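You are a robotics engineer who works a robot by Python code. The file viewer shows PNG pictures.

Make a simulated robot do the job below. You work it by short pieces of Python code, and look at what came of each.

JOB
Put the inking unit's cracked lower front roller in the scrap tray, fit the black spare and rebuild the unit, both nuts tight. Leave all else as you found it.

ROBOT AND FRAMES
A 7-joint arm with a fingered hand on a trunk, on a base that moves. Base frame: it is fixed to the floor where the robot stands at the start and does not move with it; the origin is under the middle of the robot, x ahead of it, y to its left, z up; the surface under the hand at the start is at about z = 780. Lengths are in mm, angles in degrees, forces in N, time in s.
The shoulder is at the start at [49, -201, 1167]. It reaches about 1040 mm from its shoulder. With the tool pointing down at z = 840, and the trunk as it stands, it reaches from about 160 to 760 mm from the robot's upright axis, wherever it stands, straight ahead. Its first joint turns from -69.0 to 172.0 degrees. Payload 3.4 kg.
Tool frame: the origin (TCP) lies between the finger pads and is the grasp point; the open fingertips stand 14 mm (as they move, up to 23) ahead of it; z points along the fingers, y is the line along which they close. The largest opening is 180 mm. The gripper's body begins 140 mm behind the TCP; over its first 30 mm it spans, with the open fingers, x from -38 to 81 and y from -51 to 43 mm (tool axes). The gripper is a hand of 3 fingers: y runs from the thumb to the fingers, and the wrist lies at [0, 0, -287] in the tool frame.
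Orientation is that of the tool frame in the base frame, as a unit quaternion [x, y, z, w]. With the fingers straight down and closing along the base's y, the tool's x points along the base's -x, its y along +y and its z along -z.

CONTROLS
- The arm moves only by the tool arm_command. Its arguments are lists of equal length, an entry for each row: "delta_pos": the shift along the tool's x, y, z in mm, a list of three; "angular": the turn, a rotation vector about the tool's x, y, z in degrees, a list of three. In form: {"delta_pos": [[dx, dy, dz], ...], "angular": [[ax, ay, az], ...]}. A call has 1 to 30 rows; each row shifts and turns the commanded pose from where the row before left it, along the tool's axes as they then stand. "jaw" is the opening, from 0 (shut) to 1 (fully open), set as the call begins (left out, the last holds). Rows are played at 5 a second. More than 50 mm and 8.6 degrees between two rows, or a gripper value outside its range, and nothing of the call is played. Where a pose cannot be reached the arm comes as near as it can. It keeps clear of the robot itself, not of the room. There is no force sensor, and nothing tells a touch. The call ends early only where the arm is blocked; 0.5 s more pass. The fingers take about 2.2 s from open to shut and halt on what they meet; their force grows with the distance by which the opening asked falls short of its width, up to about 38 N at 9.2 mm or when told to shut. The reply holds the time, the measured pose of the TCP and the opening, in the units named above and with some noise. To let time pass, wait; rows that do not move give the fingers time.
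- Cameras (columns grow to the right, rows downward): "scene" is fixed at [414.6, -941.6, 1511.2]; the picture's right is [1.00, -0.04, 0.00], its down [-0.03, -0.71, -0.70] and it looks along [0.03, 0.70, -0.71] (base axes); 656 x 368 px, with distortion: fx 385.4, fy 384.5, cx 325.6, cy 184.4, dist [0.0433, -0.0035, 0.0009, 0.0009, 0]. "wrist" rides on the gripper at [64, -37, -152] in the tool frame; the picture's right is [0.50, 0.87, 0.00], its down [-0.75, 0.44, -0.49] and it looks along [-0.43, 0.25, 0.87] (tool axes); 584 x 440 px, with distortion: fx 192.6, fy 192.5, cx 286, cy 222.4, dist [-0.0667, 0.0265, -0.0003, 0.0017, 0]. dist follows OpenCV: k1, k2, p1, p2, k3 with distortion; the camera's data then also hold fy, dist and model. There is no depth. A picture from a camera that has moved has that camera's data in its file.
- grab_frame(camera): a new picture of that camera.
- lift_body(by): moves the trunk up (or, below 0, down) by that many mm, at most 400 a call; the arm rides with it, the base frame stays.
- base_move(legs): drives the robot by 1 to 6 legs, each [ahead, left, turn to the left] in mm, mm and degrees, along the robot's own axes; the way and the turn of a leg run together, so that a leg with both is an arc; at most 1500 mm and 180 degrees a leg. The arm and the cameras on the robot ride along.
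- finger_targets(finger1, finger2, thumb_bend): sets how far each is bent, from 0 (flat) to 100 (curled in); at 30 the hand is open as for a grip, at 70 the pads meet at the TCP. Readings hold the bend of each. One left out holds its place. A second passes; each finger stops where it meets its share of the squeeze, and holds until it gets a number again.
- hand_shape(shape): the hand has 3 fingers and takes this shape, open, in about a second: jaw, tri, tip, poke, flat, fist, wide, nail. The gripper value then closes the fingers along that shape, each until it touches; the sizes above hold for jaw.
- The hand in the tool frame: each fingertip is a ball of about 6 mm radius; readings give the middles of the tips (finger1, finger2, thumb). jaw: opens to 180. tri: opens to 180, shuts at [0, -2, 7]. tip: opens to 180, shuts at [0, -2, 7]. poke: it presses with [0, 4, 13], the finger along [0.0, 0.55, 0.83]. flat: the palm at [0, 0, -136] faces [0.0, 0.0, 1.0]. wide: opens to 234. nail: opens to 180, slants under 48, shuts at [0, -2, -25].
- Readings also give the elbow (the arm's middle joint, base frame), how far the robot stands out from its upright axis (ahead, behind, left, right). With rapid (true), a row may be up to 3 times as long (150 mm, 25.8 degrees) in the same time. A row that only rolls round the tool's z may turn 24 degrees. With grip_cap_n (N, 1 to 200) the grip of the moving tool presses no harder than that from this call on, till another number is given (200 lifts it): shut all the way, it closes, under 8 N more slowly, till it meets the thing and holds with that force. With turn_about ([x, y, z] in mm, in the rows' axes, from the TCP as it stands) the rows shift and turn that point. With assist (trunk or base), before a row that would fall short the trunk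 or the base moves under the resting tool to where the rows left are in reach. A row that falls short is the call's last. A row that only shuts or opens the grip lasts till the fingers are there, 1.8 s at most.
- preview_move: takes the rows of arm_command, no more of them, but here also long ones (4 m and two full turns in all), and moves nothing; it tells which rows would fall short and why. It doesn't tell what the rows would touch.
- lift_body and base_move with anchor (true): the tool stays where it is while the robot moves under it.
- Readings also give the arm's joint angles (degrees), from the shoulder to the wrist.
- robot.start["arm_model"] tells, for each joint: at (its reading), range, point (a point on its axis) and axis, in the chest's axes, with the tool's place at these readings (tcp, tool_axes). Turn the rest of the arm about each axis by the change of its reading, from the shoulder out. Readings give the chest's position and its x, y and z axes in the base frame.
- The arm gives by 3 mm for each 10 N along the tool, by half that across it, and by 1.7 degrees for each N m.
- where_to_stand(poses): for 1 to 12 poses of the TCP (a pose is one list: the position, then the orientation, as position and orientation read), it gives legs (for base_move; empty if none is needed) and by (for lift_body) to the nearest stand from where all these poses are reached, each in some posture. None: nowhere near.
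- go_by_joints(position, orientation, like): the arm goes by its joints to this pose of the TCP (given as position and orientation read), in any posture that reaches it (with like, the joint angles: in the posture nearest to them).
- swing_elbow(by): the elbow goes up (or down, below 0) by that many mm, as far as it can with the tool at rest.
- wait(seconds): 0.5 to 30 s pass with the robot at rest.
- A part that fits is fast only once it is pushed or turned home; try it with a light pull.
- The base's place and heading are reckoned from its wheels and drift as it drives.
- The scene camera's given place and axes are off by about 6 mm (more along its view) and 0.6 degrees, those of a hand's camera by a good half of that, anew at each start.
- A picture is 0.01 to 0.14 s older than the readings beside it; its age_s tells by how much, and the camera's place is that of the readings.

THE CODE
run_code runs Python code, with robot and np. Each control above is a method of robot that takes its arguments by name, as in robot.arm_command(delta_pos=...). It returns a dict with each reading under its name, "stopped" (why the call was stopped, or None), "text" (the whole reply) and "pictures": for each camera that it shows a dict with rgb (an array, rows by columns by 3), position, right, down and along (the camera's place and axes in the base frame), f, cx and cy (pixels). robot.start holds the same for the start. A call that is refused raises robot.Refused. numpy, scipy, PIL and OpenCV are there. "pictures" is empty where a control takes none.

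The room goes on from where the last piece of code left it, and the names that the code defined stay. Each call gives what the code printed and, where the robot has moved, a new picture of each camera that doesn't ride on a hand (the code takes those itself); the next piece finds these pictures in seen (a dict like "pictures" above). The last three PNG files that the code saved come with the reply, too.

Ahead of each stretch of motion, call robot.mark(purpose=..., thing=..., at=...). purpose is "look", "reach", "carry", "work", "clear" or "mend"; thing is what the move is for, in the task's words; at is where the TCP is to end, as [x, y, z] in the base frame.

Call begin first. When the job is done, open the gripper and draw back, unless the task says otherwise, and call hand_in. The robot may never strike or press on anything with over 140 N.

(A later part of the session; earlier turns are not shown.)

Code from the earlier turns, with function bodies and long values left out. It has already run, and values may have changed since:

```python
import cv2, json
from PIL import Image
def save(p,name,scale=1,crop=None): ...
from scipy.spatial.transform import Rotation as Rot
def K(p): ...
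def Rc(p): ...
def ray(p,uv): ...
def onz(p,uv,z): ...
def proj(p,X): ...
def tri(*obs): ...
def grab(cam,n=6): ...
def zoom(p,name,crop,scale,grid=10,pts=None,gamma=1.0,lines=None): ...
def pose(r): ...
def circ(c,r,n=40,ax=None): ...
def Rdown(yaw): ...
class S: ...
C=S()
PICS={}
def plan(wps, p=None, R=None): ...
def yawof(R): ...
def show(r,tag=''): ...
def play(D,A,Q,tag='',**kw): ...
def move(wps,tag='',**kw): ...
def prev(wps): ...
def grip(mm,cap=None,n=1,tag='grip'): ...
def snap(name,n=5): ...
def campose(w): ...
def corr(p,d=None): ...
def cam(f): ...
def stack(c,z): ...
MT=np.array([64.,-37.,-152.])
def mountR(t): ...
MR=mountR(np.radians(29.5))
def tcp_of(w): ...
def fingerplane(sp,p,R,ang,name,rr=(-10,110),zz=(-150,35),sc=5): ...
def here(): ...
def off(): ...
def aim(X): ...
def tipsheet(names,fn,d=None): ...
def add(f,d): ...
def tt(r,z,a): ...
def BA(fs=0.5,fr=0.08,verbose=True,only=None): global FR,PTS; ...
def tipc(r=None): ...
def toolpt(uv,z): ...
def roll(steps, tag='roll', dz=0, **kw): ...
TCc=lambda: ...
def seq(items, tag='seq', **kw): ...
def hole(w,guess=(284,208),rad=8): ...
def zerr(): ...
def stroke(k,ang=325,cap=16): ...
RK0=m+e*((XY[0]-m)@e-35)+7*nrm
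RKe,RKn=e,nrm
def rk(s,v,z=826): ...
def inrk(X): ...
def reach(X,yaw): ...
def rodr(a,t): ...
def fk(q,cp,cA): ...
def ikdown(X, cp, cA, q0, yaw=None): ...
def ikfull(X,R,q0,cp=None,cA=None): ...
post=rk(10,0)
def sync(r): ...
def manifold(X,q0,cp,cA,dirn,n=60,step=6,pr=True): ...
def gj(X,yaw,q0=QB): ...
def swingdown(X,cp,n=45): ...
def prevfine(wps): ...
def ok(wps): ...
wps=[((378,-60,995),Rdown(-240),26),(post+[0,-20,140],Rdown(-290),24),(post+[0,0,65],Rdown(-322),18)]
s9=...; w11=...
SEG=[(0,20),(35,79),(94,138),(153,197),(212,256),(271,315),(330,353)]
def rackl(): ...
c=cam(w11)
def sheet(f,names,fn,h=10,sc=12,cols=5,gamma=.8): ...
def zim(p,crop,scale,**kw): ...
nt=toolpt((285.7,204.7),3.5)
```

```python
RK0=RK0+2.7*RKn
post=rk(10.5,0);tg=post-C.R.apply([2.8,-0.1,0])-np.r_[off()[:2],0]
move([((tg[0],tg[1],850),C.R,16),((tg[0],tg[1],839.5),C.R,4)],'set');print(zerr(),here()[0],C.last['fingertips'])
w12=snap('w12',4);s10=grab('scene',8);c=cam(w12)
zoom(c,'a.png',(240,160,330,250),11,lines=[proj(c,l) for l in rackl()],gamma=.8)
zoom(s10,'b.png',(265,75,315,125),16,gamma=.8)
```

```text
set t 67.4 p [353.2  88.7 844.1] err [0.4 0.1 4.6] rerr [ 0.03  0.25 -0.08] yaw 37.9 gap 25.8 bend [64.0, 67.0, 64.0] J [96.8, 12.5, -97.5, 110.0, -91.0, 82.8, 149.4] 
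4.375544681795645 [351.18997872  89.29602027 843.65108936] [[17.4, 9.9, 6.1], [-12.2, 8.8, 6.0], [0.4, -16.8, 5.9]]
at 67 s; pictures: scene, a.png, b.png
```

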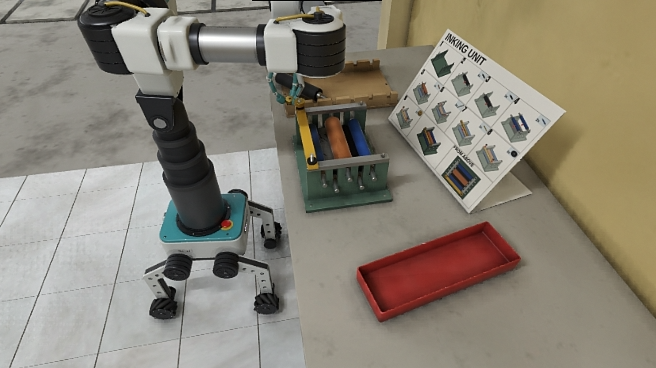

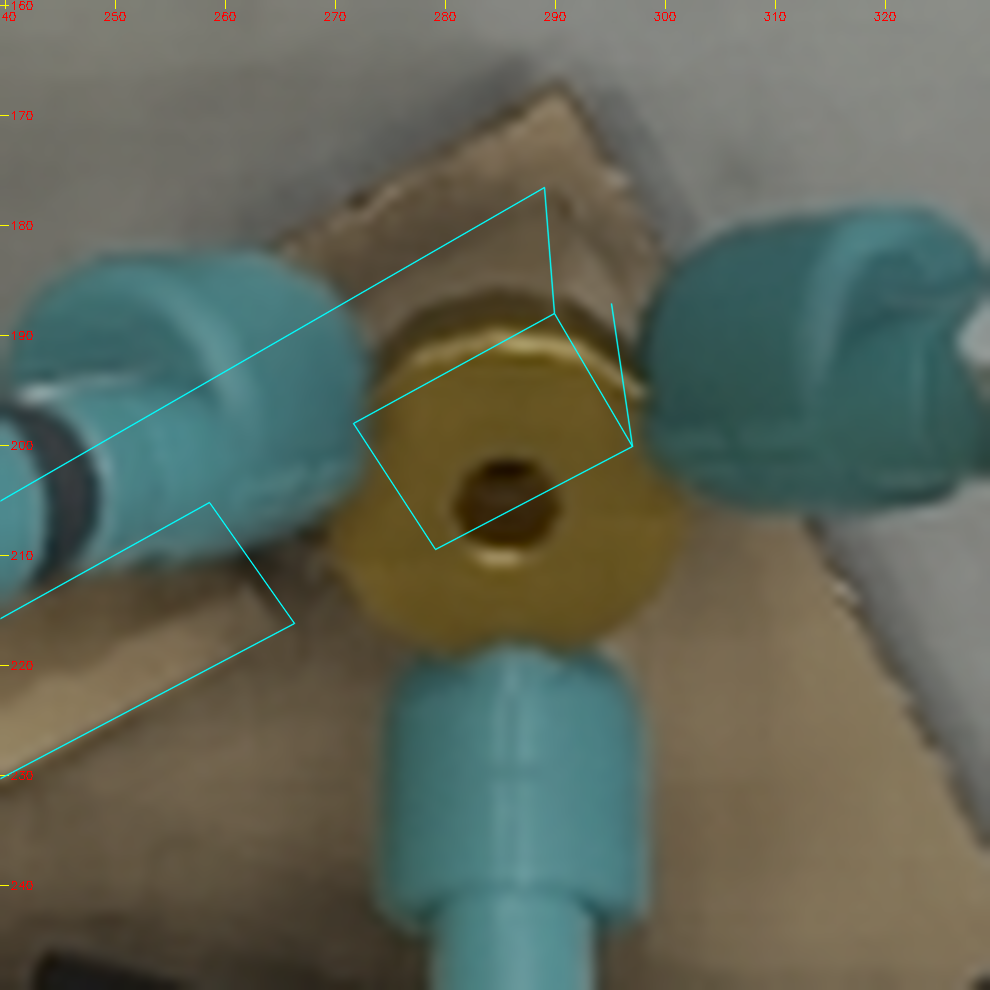

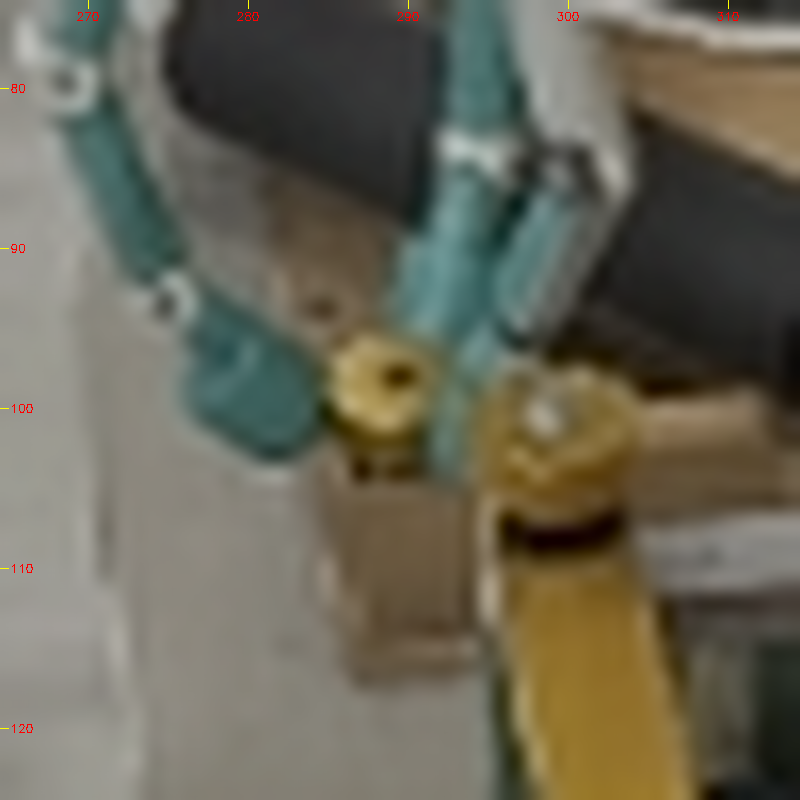

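```python
print(inrk(onz(c,(285.7,205.7),836)),inrk(onz(c,(285.7,205.7),839)))
d=inrk(onz(c,(285.7,205.7),837.5))
if abs(d[0]-10.5)<3 and abs(d[1])<2.5:
    robot.mark(purpose='clear',thing='near nut',at=list(C.p+[0,0,60]))
    PARK={'nutN':(C.p.copy(),C.R)}
    seq([('m',C.p+[0,0,2],None,8),('z',2)],'release',jaw=48/180)
    w13=snap('w13',4);c=cam(w13);print(here()[0],hole(w13))
    zoom(c,'a.png',(240,160,330,250),11,lines=[proj(c,l) for l in rackl()],gamma=.8)
```

```text
[ 10.1   2.7 836. ] [  9.5   1.5 839. ]
release t 68.6 p [353.2  89.7 841.6] err [0.4 1.1 0.1] rerr [-0.07  0.22 -0.08] yaw 37.9 gap 49.8 bend [59.0, 60.0, 59.0] J [96.6, 12.4, -97.7, 110.1, -91.3, 82.7, 149.6] 
[353.56892629  88.64364765 840.47030079] (array([285.3983981, 206.1326016]), np.float64(22.777027027027025))
at 69 s; pictures: scene, a.png
```

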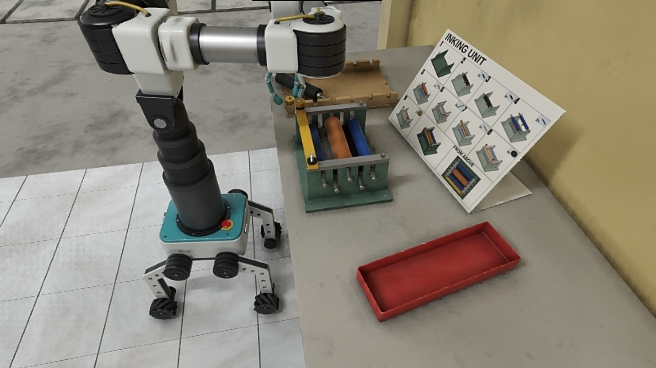

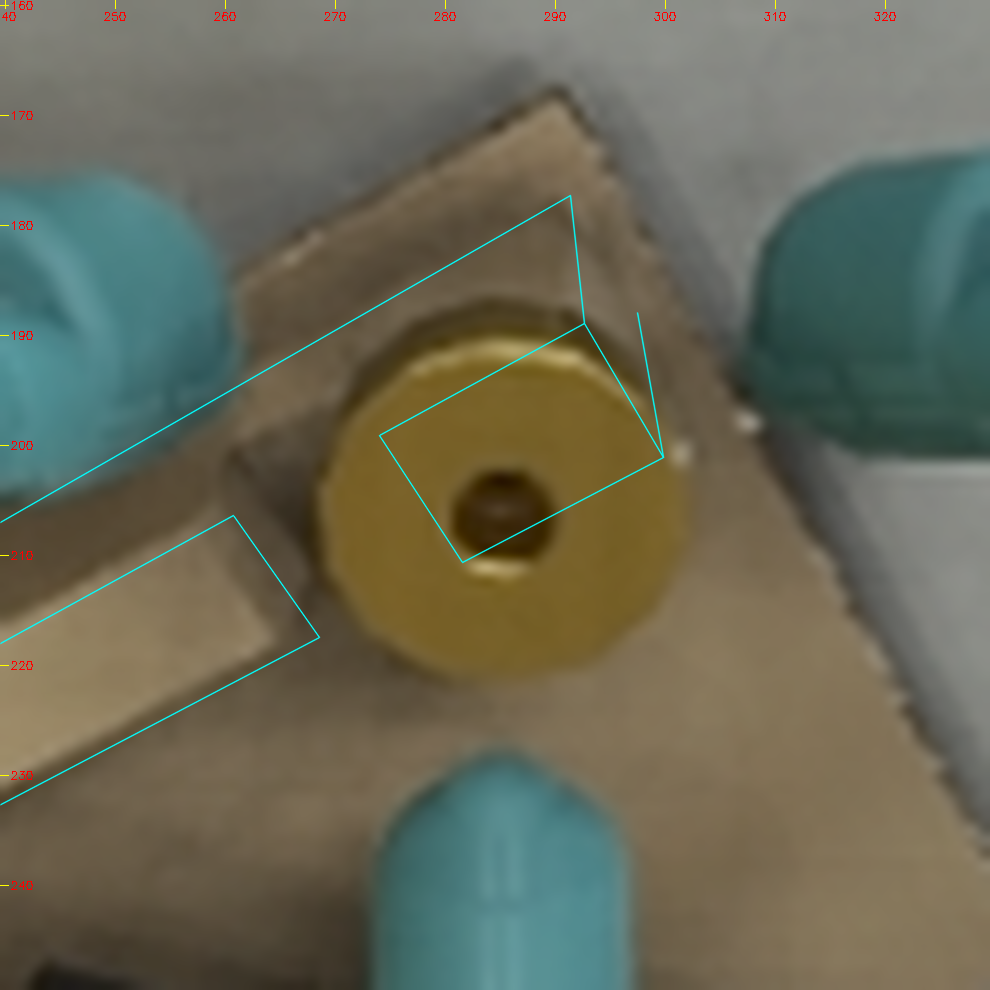

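```python
robot.mark(purpose='reach',thing='far nut',at=[383.3,-70.6,938])
move([(C.p+[0,0,25],C.R,13),((358,55,965),Rdown(28),26),((378,-45,1005),Rdown(10),26)],'toF')
r=robot.hand_shape(shape='nail');show(r,'nail');print(r['fingertips'])
move([((383.3,-70.6,985),Rdown(8),10)],'toF',jaw=40/180);print(C.last['fingertips'],C.last['shape'])
w14=snap('w14',4);s11=grab('scene',10)
zoom(w14,'a.png',(0,0,584,440),2,grid=20)
zoom(s11,'b.png',(260,40,340,125),12,gamma=.8)
```

```text
toF t 71.5 p [ 377.   -46.2 1005. ] err [-1.  -1.2  0. ] rerr [ 0.   -0.    0.21] yaw 10.2 gap 49.7 bend [59.0, 60.0, 59.0] J [109.7, 35.1, -87.0, 117.8, -74.3, 94.6, 163.5] 
nail t 72.4 p [ 377.   -46.2 1005. ] err [-1.  -1.2  0. ] rerr [-0.12  0.1   0.21] yaw 10.2 gap 179.8 bend [30.0, 30.0, 30.0] J [109.8, 35.0, -87.0, 117.7, -74.2, 94.6, 163.5] 
[[83.2, 47.8, 7.9], [-82.6, 47.9, 7.7], [0.2, -96.1, 8.0]]
toF t 73.8 p [383.1 -70.4 985.2] err [-0.2  0.2  0.2] rerr [0.21 0.24 0.15] yaw 8.1 gap 86.5 bend [51.0, 49.0, 52.0] J [107.7, 39.6, -88.2, 119.3, -76.7, 93.9, 162.2] 
[[42.3, 25.5, 7.5], [-45.9, 26.4, 6.8], [0.1, -47.5, 7.8]] nail
at 74 s; pictures: scene, a.png, b.png
```

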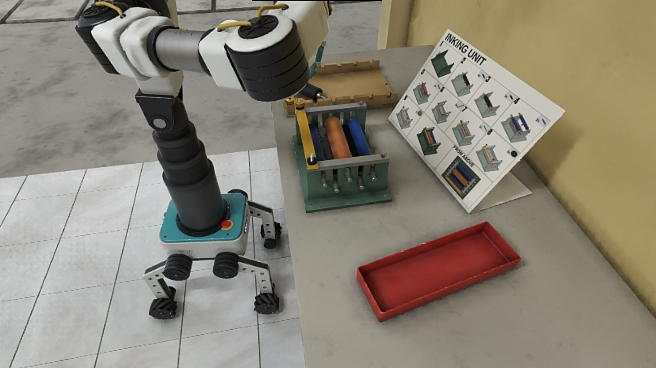

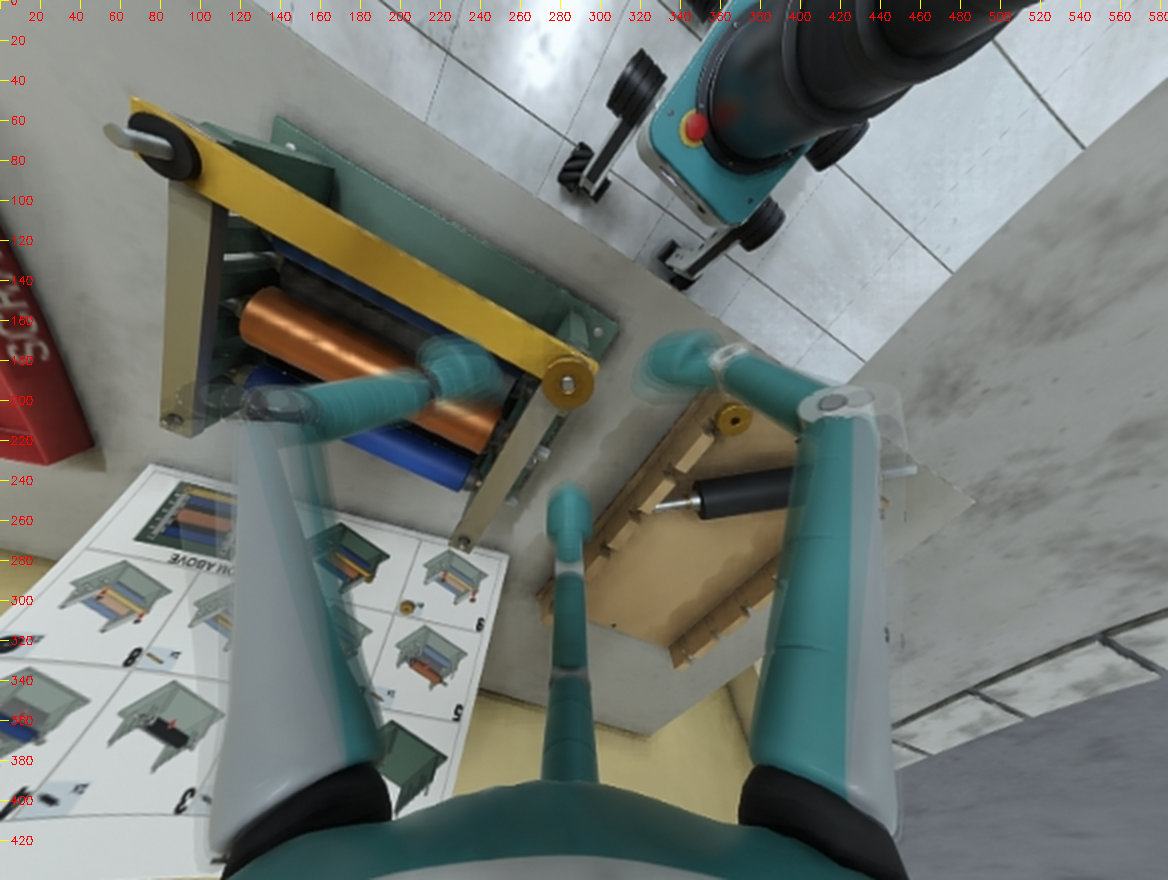

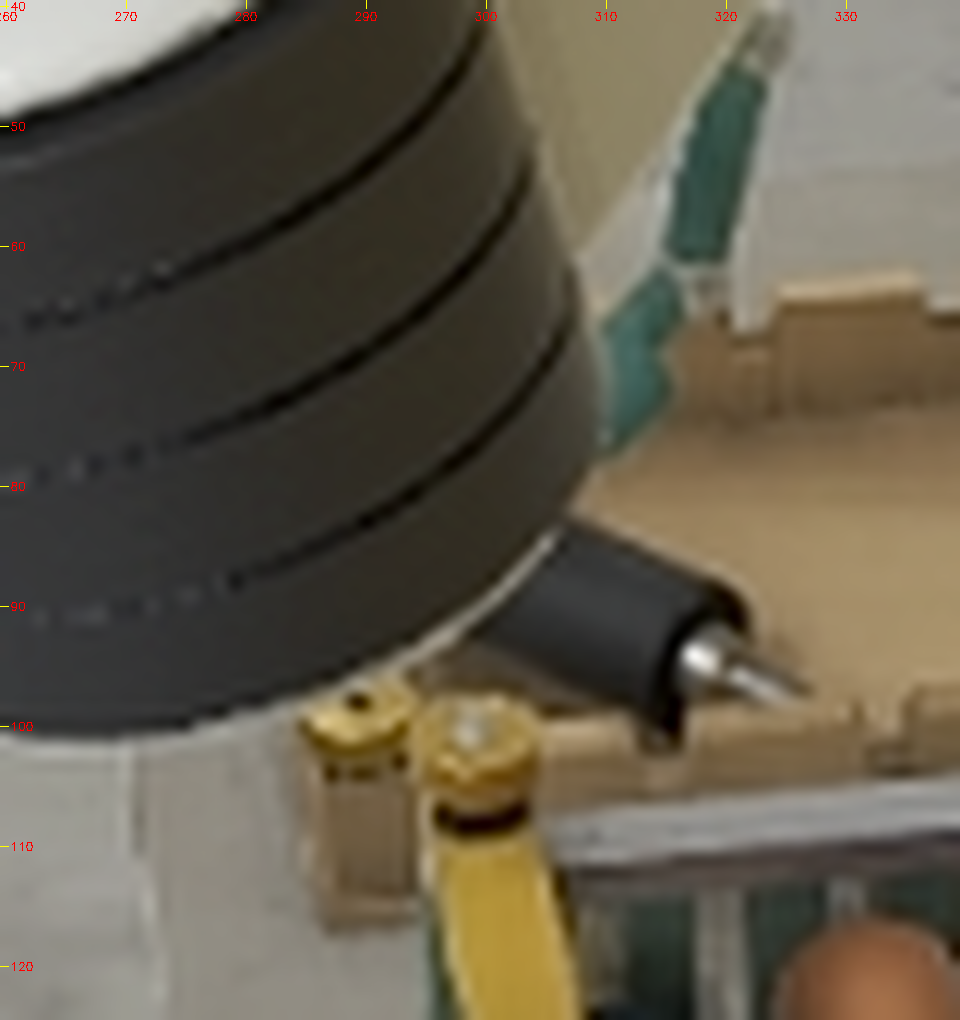

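```python
r=robot.wait(seconds=0.5);show(r,'wait');print(r['fingertips'])
w14=snap('w14',5)
zoom(w14,'a.png',(140,140,430,320),4,grid=10,gamma=.8)
zoom(w14,'b.png',(40,35,140,135),10,grid=10,gamma=.7)
sheet('w14',['studN','studF','pinN','pinF','scrNF','scrFF','rkR','icN','cBN','cBF','faBN','faTN','trFR'],'c.png')
```

```text
wait t 74.8 p [383.1 -70.5 985.5] err [-0.2  0.1  0.5] rerr [0.21 0.24 0.15] yaw 8.1 gap 38.8 bend [68.0, 66.0, 48.0] J [107.8, 39.5, -88.2, 119.3, -76.7, 93.9, 162.2] 
[[20.3, 11.7, -27.2], [-22.3, 12.2, -26.4], [0.3, -24.6, -24.7]]
at 75 s; pictures: scene, a.png, b.png, c.png
```

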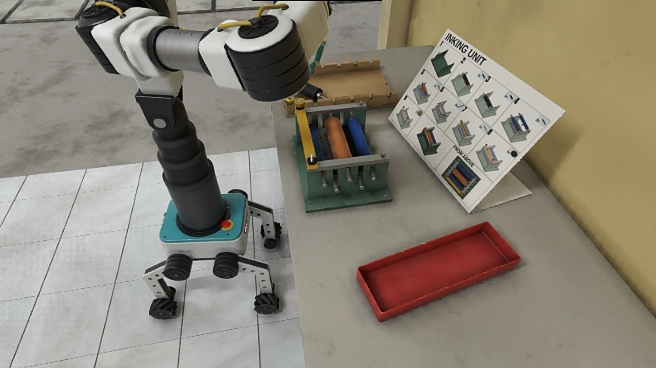

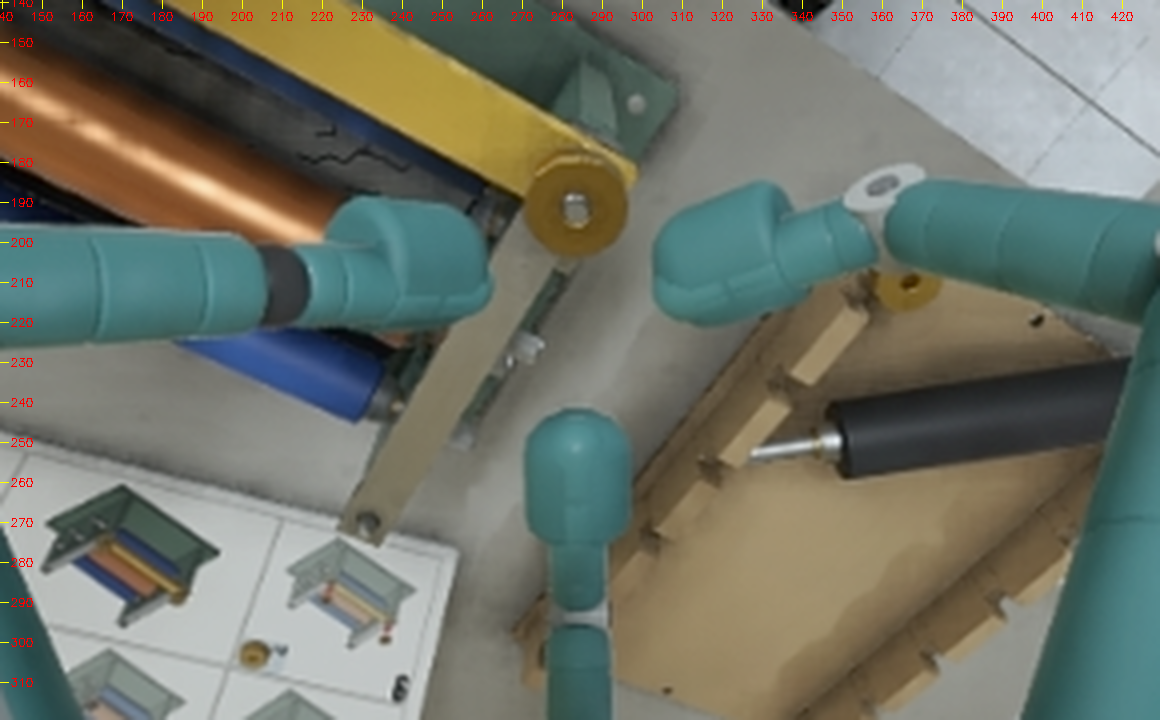

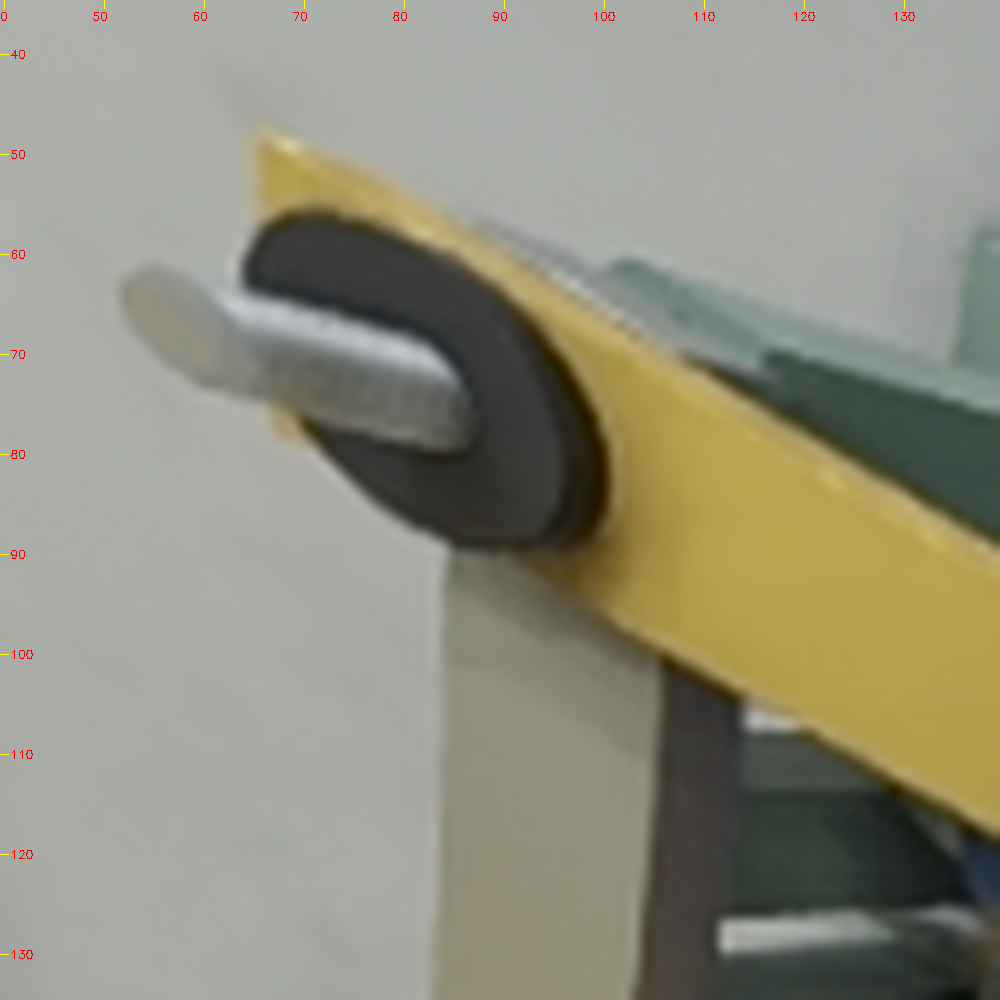

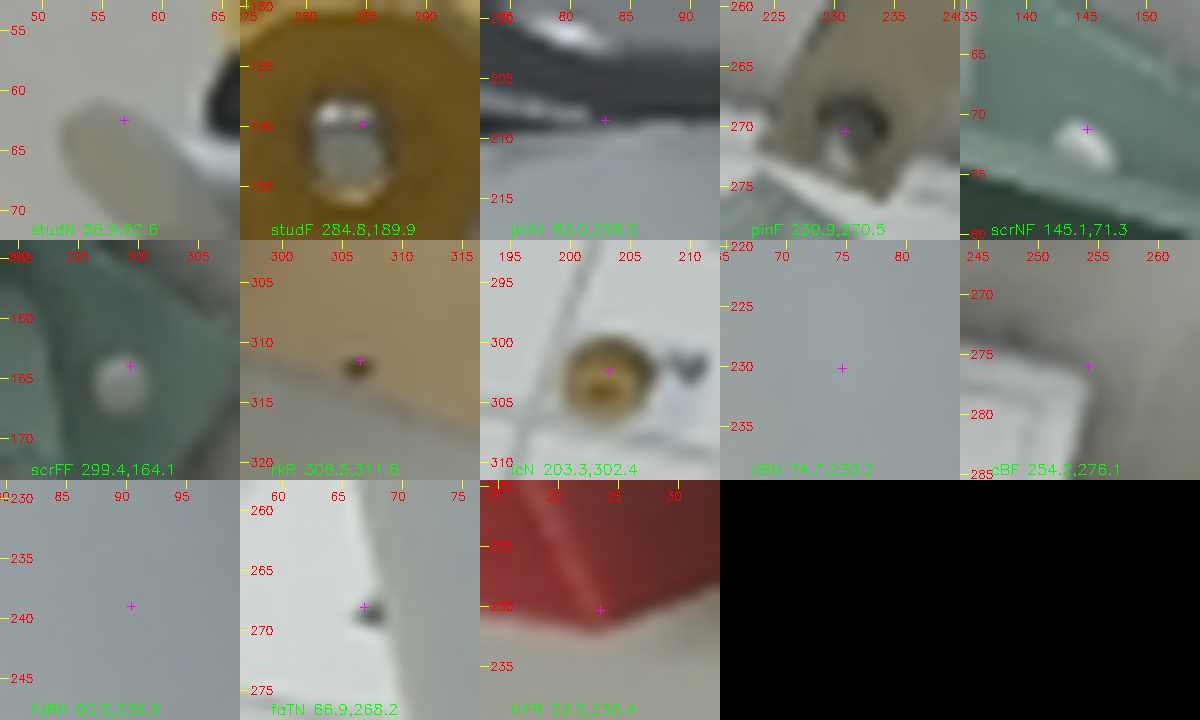

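```python
def fuse(w,usecmd=True,o=(0,0,0.3)):
    if w.get('fused'): return w
    p,R=tcp_of(w);pr,Rr=pose(w['read']);P=[p,pr]+([w['cmd'][0]+o] if usecmd else []);pm=np.mean(P,0)
    Rm=Rot.concatenate([R,Rr]+([w['cmd'][1]] if usecmd else [])).mean()
    w['position']=pm+Rm.apply(MT);w['right'],w['down'],w['along']=(Rm.as_matrix()@MR).T;w['fused']=True;return w
for n in('w0','w1','w2','w4','w5'): fuse(PICS[n],False)
for n in('w11','w13','w14'): fuse(PICS[n])
add('w14',dict(studN=(57.0,66.7),studF=(283.5,192.3),pinF=(230.5,272.3),scrNF=(145,72.8),scrFF=(298.6,165.4),rkR=(306.3,312.2),icN=(203.1,303),cBF=(254.3,276.7),trFR=(23.3,232.2),rkF=(398.5,219.5)))
add('w11',dict(scrFF=(220.5,77.5),rkF=(324,235),cBF=(103.7,227),s2rf=(207,237.3),s2rn=(200,230)))
BA(fs=.55,fr=.08,only=['studN','studF','pinN','pinF','scrNF','scrNR','scrFF','rkR','rkF','s2rn','s2rf','s6rn','s1fn','cBN','cBF','trFR','trNR','trFL'])
def fplane(w,ang,rr=(0,110),zz=(-110,20),sc=5):
    c=TCc();e=np.array([np.cos(np.radians(ang)),np.sin(np.radians(ang)),0])
    r,z=np.meshgrid(np.arange(rr[0],rr[1],1/sc),np.arange(zz[0],zz[1],1/sc))
    uv=proj(c,(r.reshape(-1,1)*e+z.reshape(-1,1)*np.array([0,0,1.]))).astype(np.float32).reshape(r.shape+(2,))
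    im=cv2.remap(w['rgb'],uv[...,0],uv[...,1],cv2.INTER_CUBIC).copy()
    for x in range(0,rr[1],10): cv2.line(im,((x-rr[0])*sc,0),((x-rr[0])*sc,im.shape[0]),(255,255,255),1);cv2.putText(im,str(x),((x-rr[0])*sc,12),0,.4,(255,0,0),1)
    for y in range(zz[0],zz[1],10): cv2.line(im,(0,(y-zz[0])*sc),(im.shape[1],(y-zz[0])*sc),(255,255,255),1);cv2.putText(im,str(y),(0,(y-zz[0])*sc),0,.4,(255,0,0),1)
    return im
Image.fromarray(np.hstack([fplane(w14,30),fplane(w14,270)])).save('a.png')
zoom(w14,'b.png',(0,0,584,440),2,grid=20)
c=cam('w14');sN=PTS['studN']
L=[circ((sN[0],sN[1],sN[2]),3.5),circ((sN[0],sN[1],sN[2]-15),12),circ((sN[0],sN[1],sN[2]-19),12),circ((sN[0],sN[1],sN[2]-15),4)]
zoom(c,'c.png',(40,35,140,135),10,grid=10,gamma=.7,lines=[proj(c,l) for l in L])
```

```text
w [ 1.46 -0.3  -2.31 -0.28  0.11  0.3 ] [0.26 0.32 0.62 0.08 0.07 0.09] 
s [ 1.5  -0.32 -6.4  -0.39  0.06  0.31] [2.52 2.01 2.97 0.11 0.14 0.12] cost 59.7 186
{'w0': {'trFR': [-0.7, 0.1]}, 'w1': {'pinN': [0.5, 0.7], 's2rn': [-0.5, -1.0], 's2rf': [0.1, -1.0]}, 'w2': {'pinN': [-0.2, -1.0]}, 'w4': {'studF': [-0.3, 0.9], 's2rn': [-0.8, -0.1]}, 's': {'peak': [0.0, -0.7], 's5fn': [-0.0, 0.8]}, 'hand': [[0.0, 0.1], [-0.0, 0.2], [-0.5, 0.4], [-0.7, -0.2], [0.1, -0.1], [0.4, 0.4], [0.2, -0.0], [-0.9, -0.6], [0.4, 0.6]]}
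{'w0': [0.23, 0.47, -0.13, -0.03, 0.01, 0.03], 'w1': [0.39, 0.09, -0.01, 0.05, -0.03, -0.02], 'w11': [-0.05, -0.38, -0.1, 0.04, -0.01, 0.01], 'w14': [0.24, -0.13, -0.3, 0.03, 0.08, -0.03], 'w2': [-0.45, -1.08, 0.33, -0.08, 0.1, 0.05], 'w4': [0.07, -0.1, -1.1, 0.02, -0.03, -0.03], 'w5': [0.33, -0.15, 0.44, 0.01, -0.04, 0.04]}
studN [ 413.2 -288.2  937. ] [0.4 0.4 0.8]
studF [384.7 -69.6 936.8] [0.5 0.6 0.8]
pinN [ 581.7 -266.5  910.4] [1.1 0.7 1.1]
pinF [553.4 -48.4 910.3] [1.  0.9 1.1]
scrNF [ 406.2 -314.9  791.4] [0.5 0.5 1. ]
scrNR [ 595.5 -289.6  791.5] [0.8 0.7 1.1]
scrFF [371.7 -46.2 791.4] [0.5 0.6 1. ]
rkR [681.2 241.8 787.8] [1.9 2.3 1.8]
rkF [327.5 195.5 787.8] [0.8 1.8 1.7]
trFR [ 807.1 -406.6  819.5] [1.6 1.1 1.2]
trNR [ 843.5 -506.   819.3] [1.8 1.3 1.3]
trFL [ 499.2 -516.   819.6] [0.9 1.  1.3]
cBN [ 792.2 -352.1  784.6] [1.7 1.5 1.5]
cBF [656.7  45.7 784.4] [1.4 1.1 1.4]
s2rn [480.5  97.4 825.2] [0.9 1.  1.1]
s2rf [478.5 111.5 825.2] [0.9 1.  1.1]
s1fn [378.   82.2 824.9] [0.8 1.2 1.2]
s6rn [695.1 125.4 825. ] [1.5 1.5 1.1]
at 75 s; pictures: a.png, b.png, c.png
```

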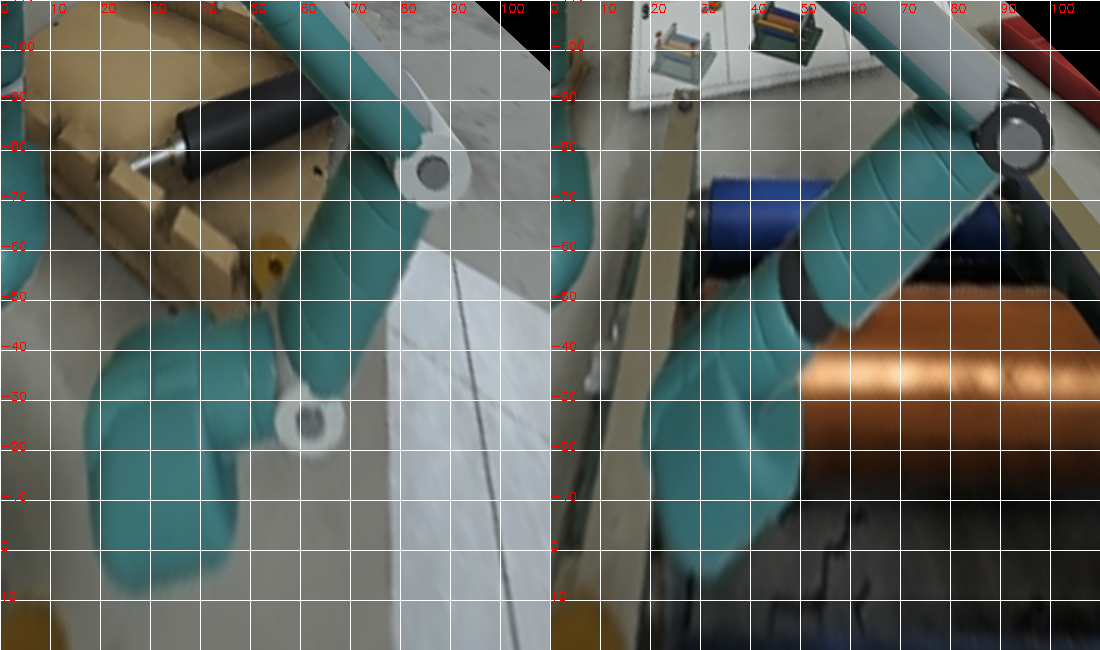

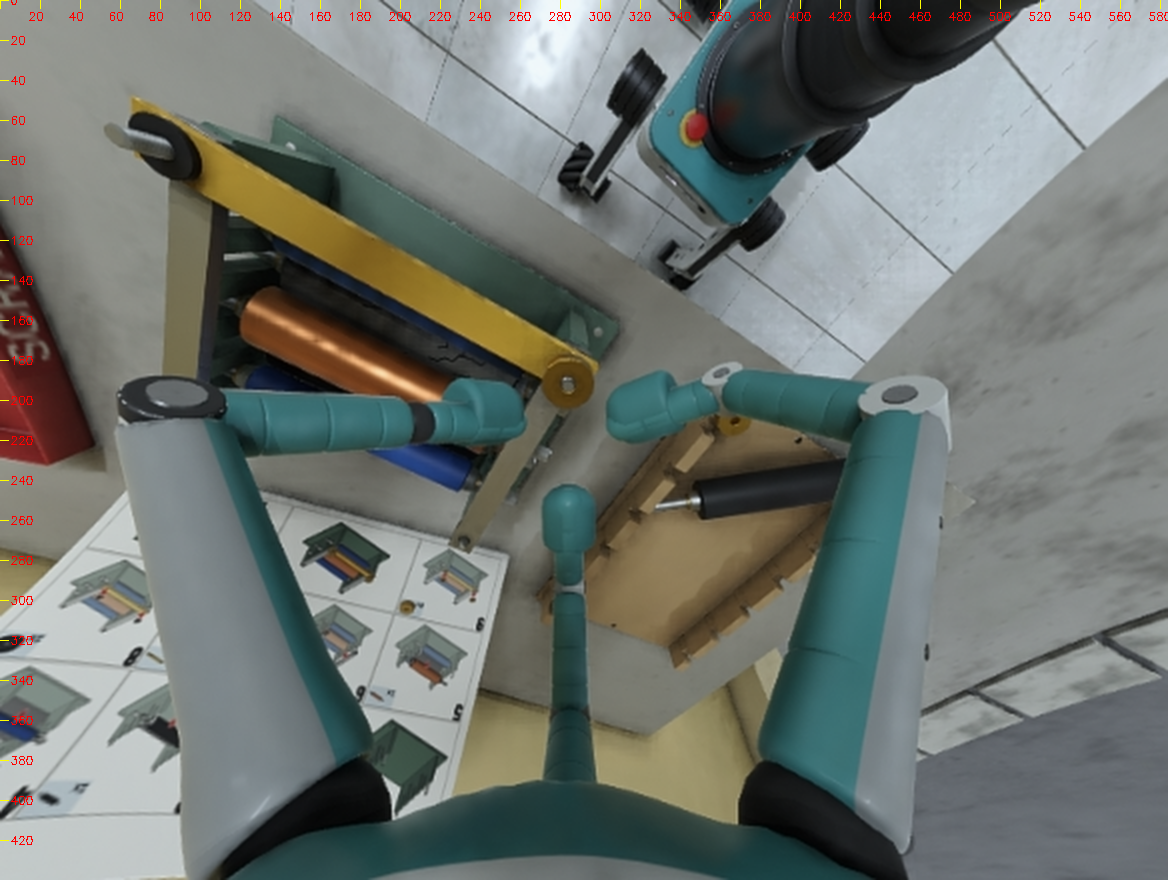

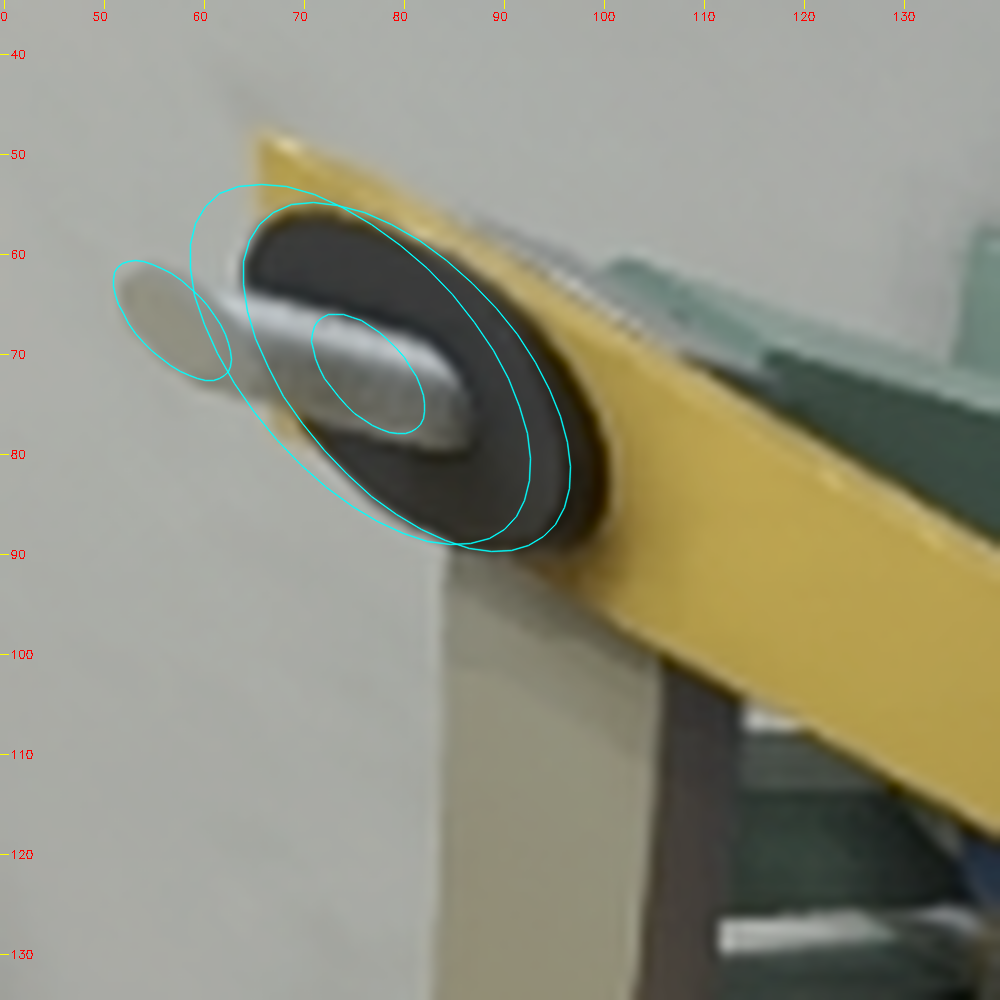

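```python
UY=7.4;U0=np.array([413.2,-288.2]);Ue=np.array([np.cos(np.radians(UY)),np.sin(np.radians(UY))]);Un=np.array([-Ue[1],Ue[0]])
def un(u,v,z): return np.r_[U0+u*Ue+v*Un,z]
def inun(X): return np.array([(X[:2]-U0)@Ue,(X[:2]-U0)@Un,X[2]]).round(1)
def box(f,u0,u1,v0,v1,z0,z1):
    t=[f(u0,v0,z1),f(u1,v0,z1),f(u1,v1,z1),f(u0,v1,z1),f(u0,v0,z1)];b=[f(u0,v0,z0),f(u1,v0,z0),f(u1,v1,z0),f(u0,v1,z0),f(u0,v0,z0)]
    return [t,b]+[[t[i],b[i]] for i in range(4)]
def dens(l,n=8):
    l=np.array(l,float);return np.vstack([np.linspace(l[i],l[i+1],n) for i in range(len(l)-1)])
def PL(c,L): return [proj(c,dens(l)) if len(l)<10 else proj(c,l) for l in L]
for nm,o in dict(tieNF=(('w14',(65.5,48)),('w2',(272.3,186.3)),('w0',(308.5,202.5))),
   barN_rn=(('w2',(307,304.7)),('w1',(305.8,283)),('s',(388.7,158.7))),barN_rf=(('w2',(318.7,302.3)),('w1',(317,281))),
   barF_rn=(('w14',(223.5,271.7)),('w1',(433.7,261))),barF_rf=(('w14',(234.3,276.5)),('s',(365,102)))).items():
    X,e_=tri(*[(cam(f),uv) for f,uv in o]);print(nm,inun(X),e_)
L=box(un,-12,12,-17,237,910,914)+box(un,-12,180,-8,8,900,910)+box(un,-12,180,212,228,900,910)
c=cam('w14');zoom(c,'a.png',(50,35,320,290),4,grid=10,gamma=.8,lines=PL(c,L))
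c=cam('w11');zoom(c,'b.png',(0,0,250,190),4,grid=10,gamma=.7,lines=PL(c,L))
c=cam(s9);zoom(c,'c.png',(285,90,405,220),9,grid=10,gamma=.8,lines=PL(c,L))
```

```text
tieNF [-12.1 -15.1 911.2] [1.3, 0.5, 1.5]
barN_rn [182.5 -10.8 905.3] [3.0, 1.4, 1.9]
barN_rf [153.1   9.2 930.1] [0.7, 0.7]
barF_rn [182.6 210.4 903.1] [0.3, 0.3]
barF_rf [185.3 230.6 901.5] [0.2, 0.2]
at 75 s; pictures: a.png, b.png, c.png
```

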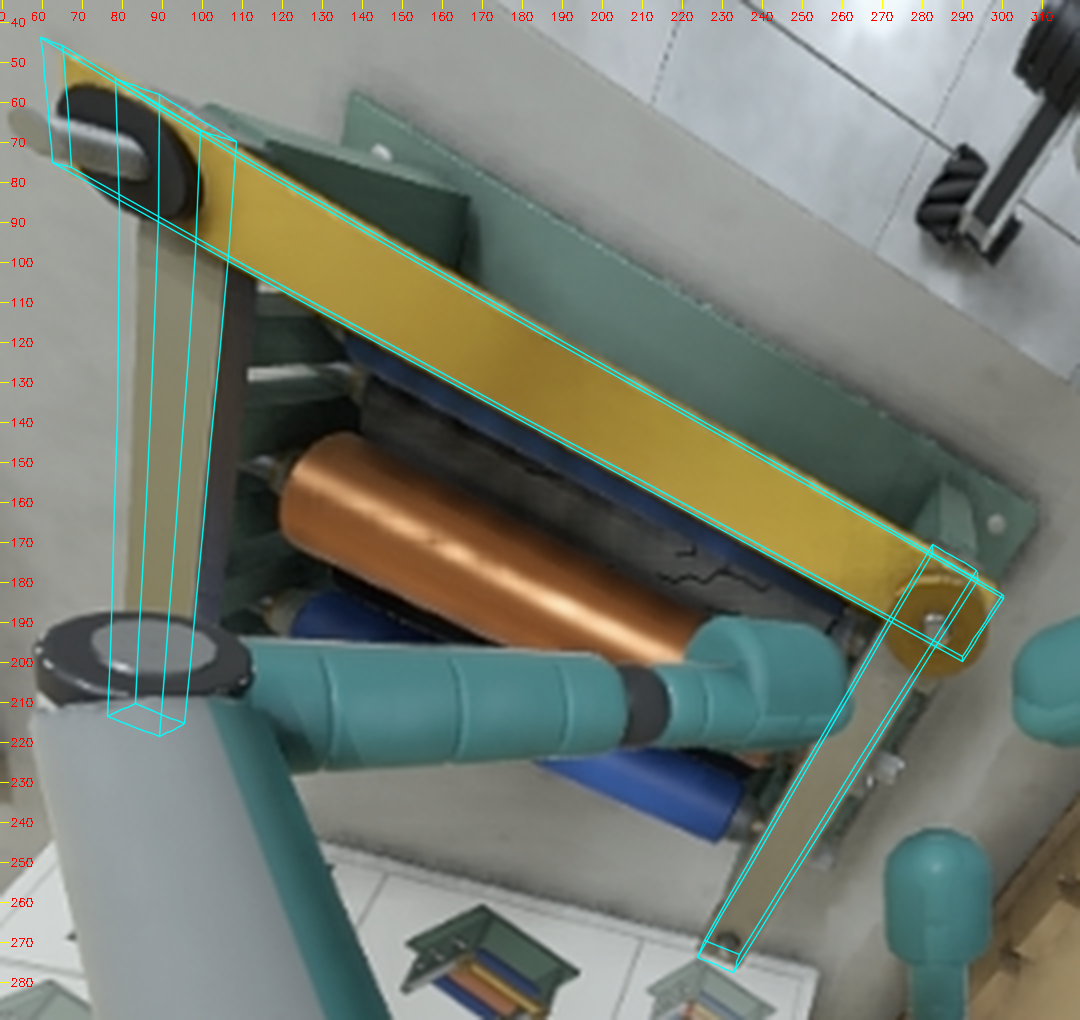

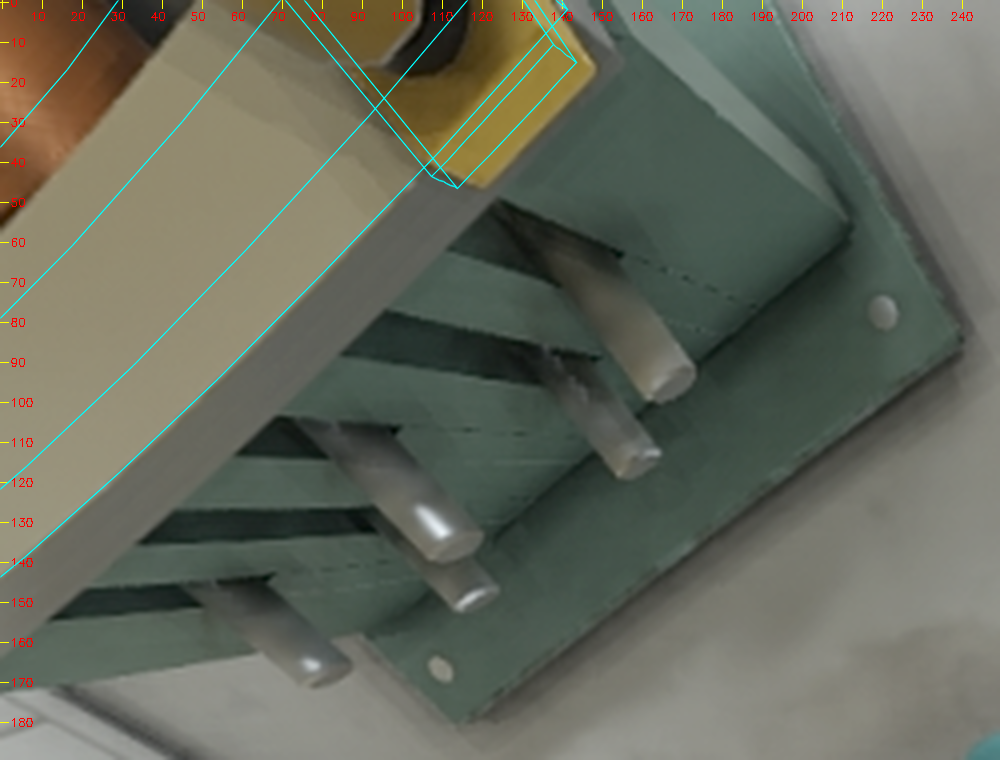

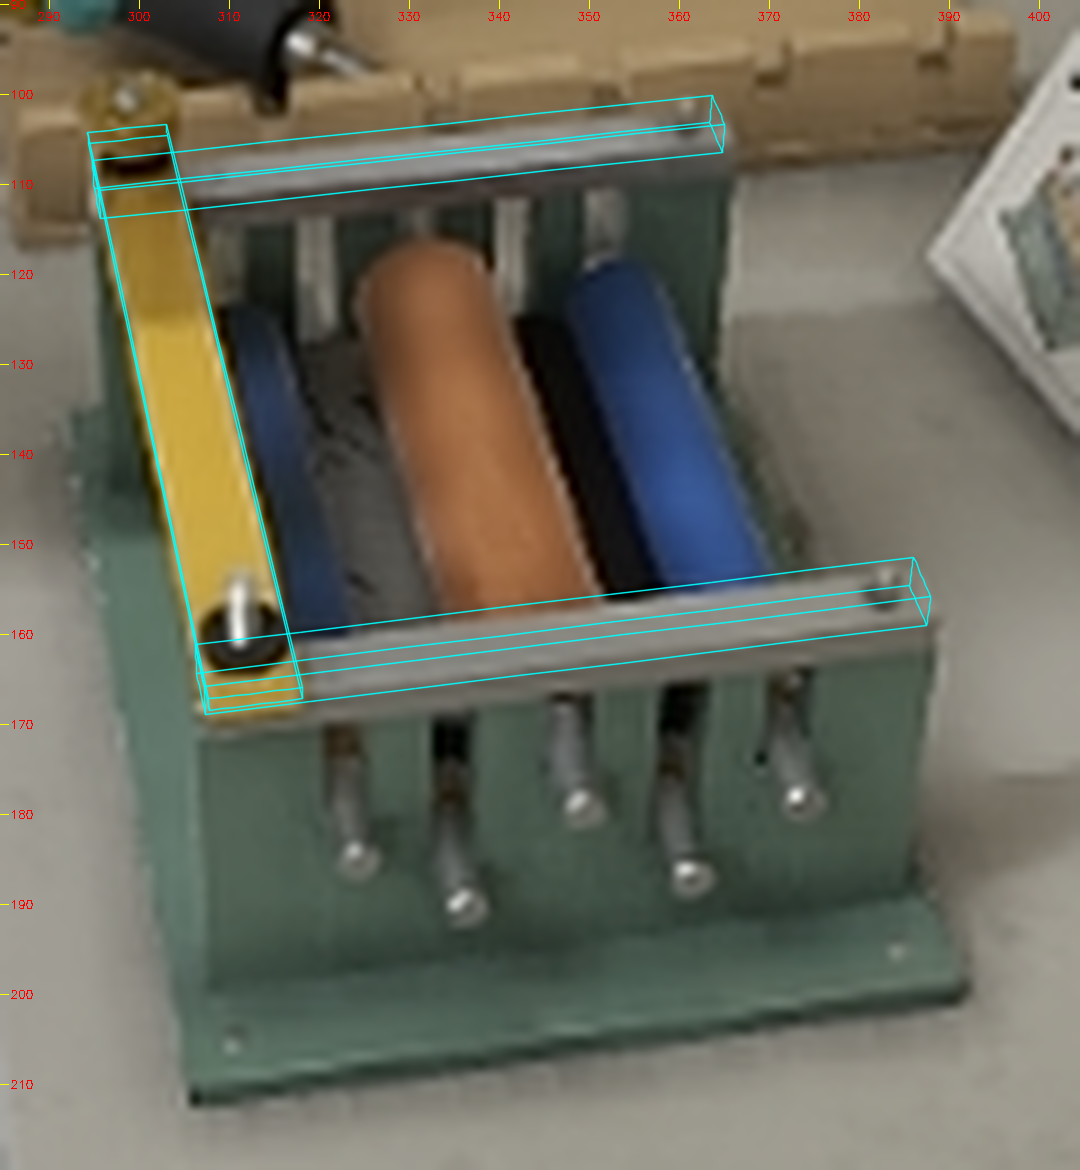

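```python
SH=dict(b1=((324.3,184.8),(292,207),(299.5,152.5),(168.5,95)),k1=((336.3,190),(285.5,212.5),(289.5,128),(160.3,115)),o=((349,179),(280.5,231.5),(277,99.5),(114.5,135.5)),k2=((361.6,186.7),(276.5,235),(265,71.5),(118.7,149)),b2=((373.3,178.3),(271,250),(245,31),(82.5,168)))
for k,(a,b,c_,d) in SH.items():
    X,e_=tri((cam('s'),a),(cam('w0'),b),(cam('w4'),c_));print(k,inun(X),e_,'far',inun(onz(cam('w11'),d,X[2])))
def cyl(f,u,z,v0,v1,r,c):
    a,b=f(u,v0,z),f(u,v1,z);return cyl2(a,b,r,c)
def cyl2(a,b,r,c):
    ax=(b-a)/np.linalg.norm(b-a);o=c['position']-a;o=o-ax*(o@ax);d=np.linalg.norm(o);o/=d;t=np.cross(ax,o);cs=r/d;sn=np.sqrt(1-cs*cs)
    return [circ(a,r,ax=ax),circ(b,r,ax=ax)]+[[a+r*(o*cs+s_*t*sn),b+r*(o*cs+s_*t*sn)] for s_ in(1,-1)]
ROL=dict(b1=(27,861,14.5),k1=(56,839,19),o=(85,870,20),k2=(114,839,19),b2=(143,861,14.5))
def unitl(c,ks=('b1','k1','o','k2','b2'),top=True):
    L=[]
    for k in ks:
        u,z,r=ROL[k];L+=cyl(un,u,z,24,196,r,c)+[circ(un(u,-28,z),5,ax=np.r_[Un,0]),circ(un(u,248,z),5,ax=np.r_[Un,0])]
    if top: L+=box(un,-12,12,-15,235,903.5,912)+box(un,-14,184,-10,10,893.5,903.5)+box(un,-14,184,210,230,893.5,903.5)
    return L
c=cam('w14');zoom(c,'a.png',(50,35,320,290),4,grid=10,gamma=.7,lines=PL(c,unitl(c)))
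c=cam('w4');zoom(c,'b.png',(40,0,320,260),4,grid=10,gamma=.7,lines=PL(c,unitl(c)))
c=cam(s9);zoom(c,'c.png',(285,90,405,220),9,grid=10,gamma=.8,lines=PL(c,unitl(c)))
```

```text
b1 [ 25.7 -27.9 860.3] [1.5, 0.9, 1.8] far [ 23.2 250.7 860.3]
k1 [ 53.5 -29.4 837.7] [0.7, 0.8, 0.8] far [ 51.5 250.9 837.7]
o [ 84.1 -28.8 869.5] [0.8, 0.7, 1.2] far [ 82.2 250.8 869.5]
k2 [116.2 -27.8 836.6] [0.2, 1.2, 1.1] far [115.  250.  836.6]
b2 [145.  -27.3 859.8] [1.2, 1.5, 1.8] far [143.3 250.2 859.8]
at 75 s; pictures: a.png, b.png, c.png
```

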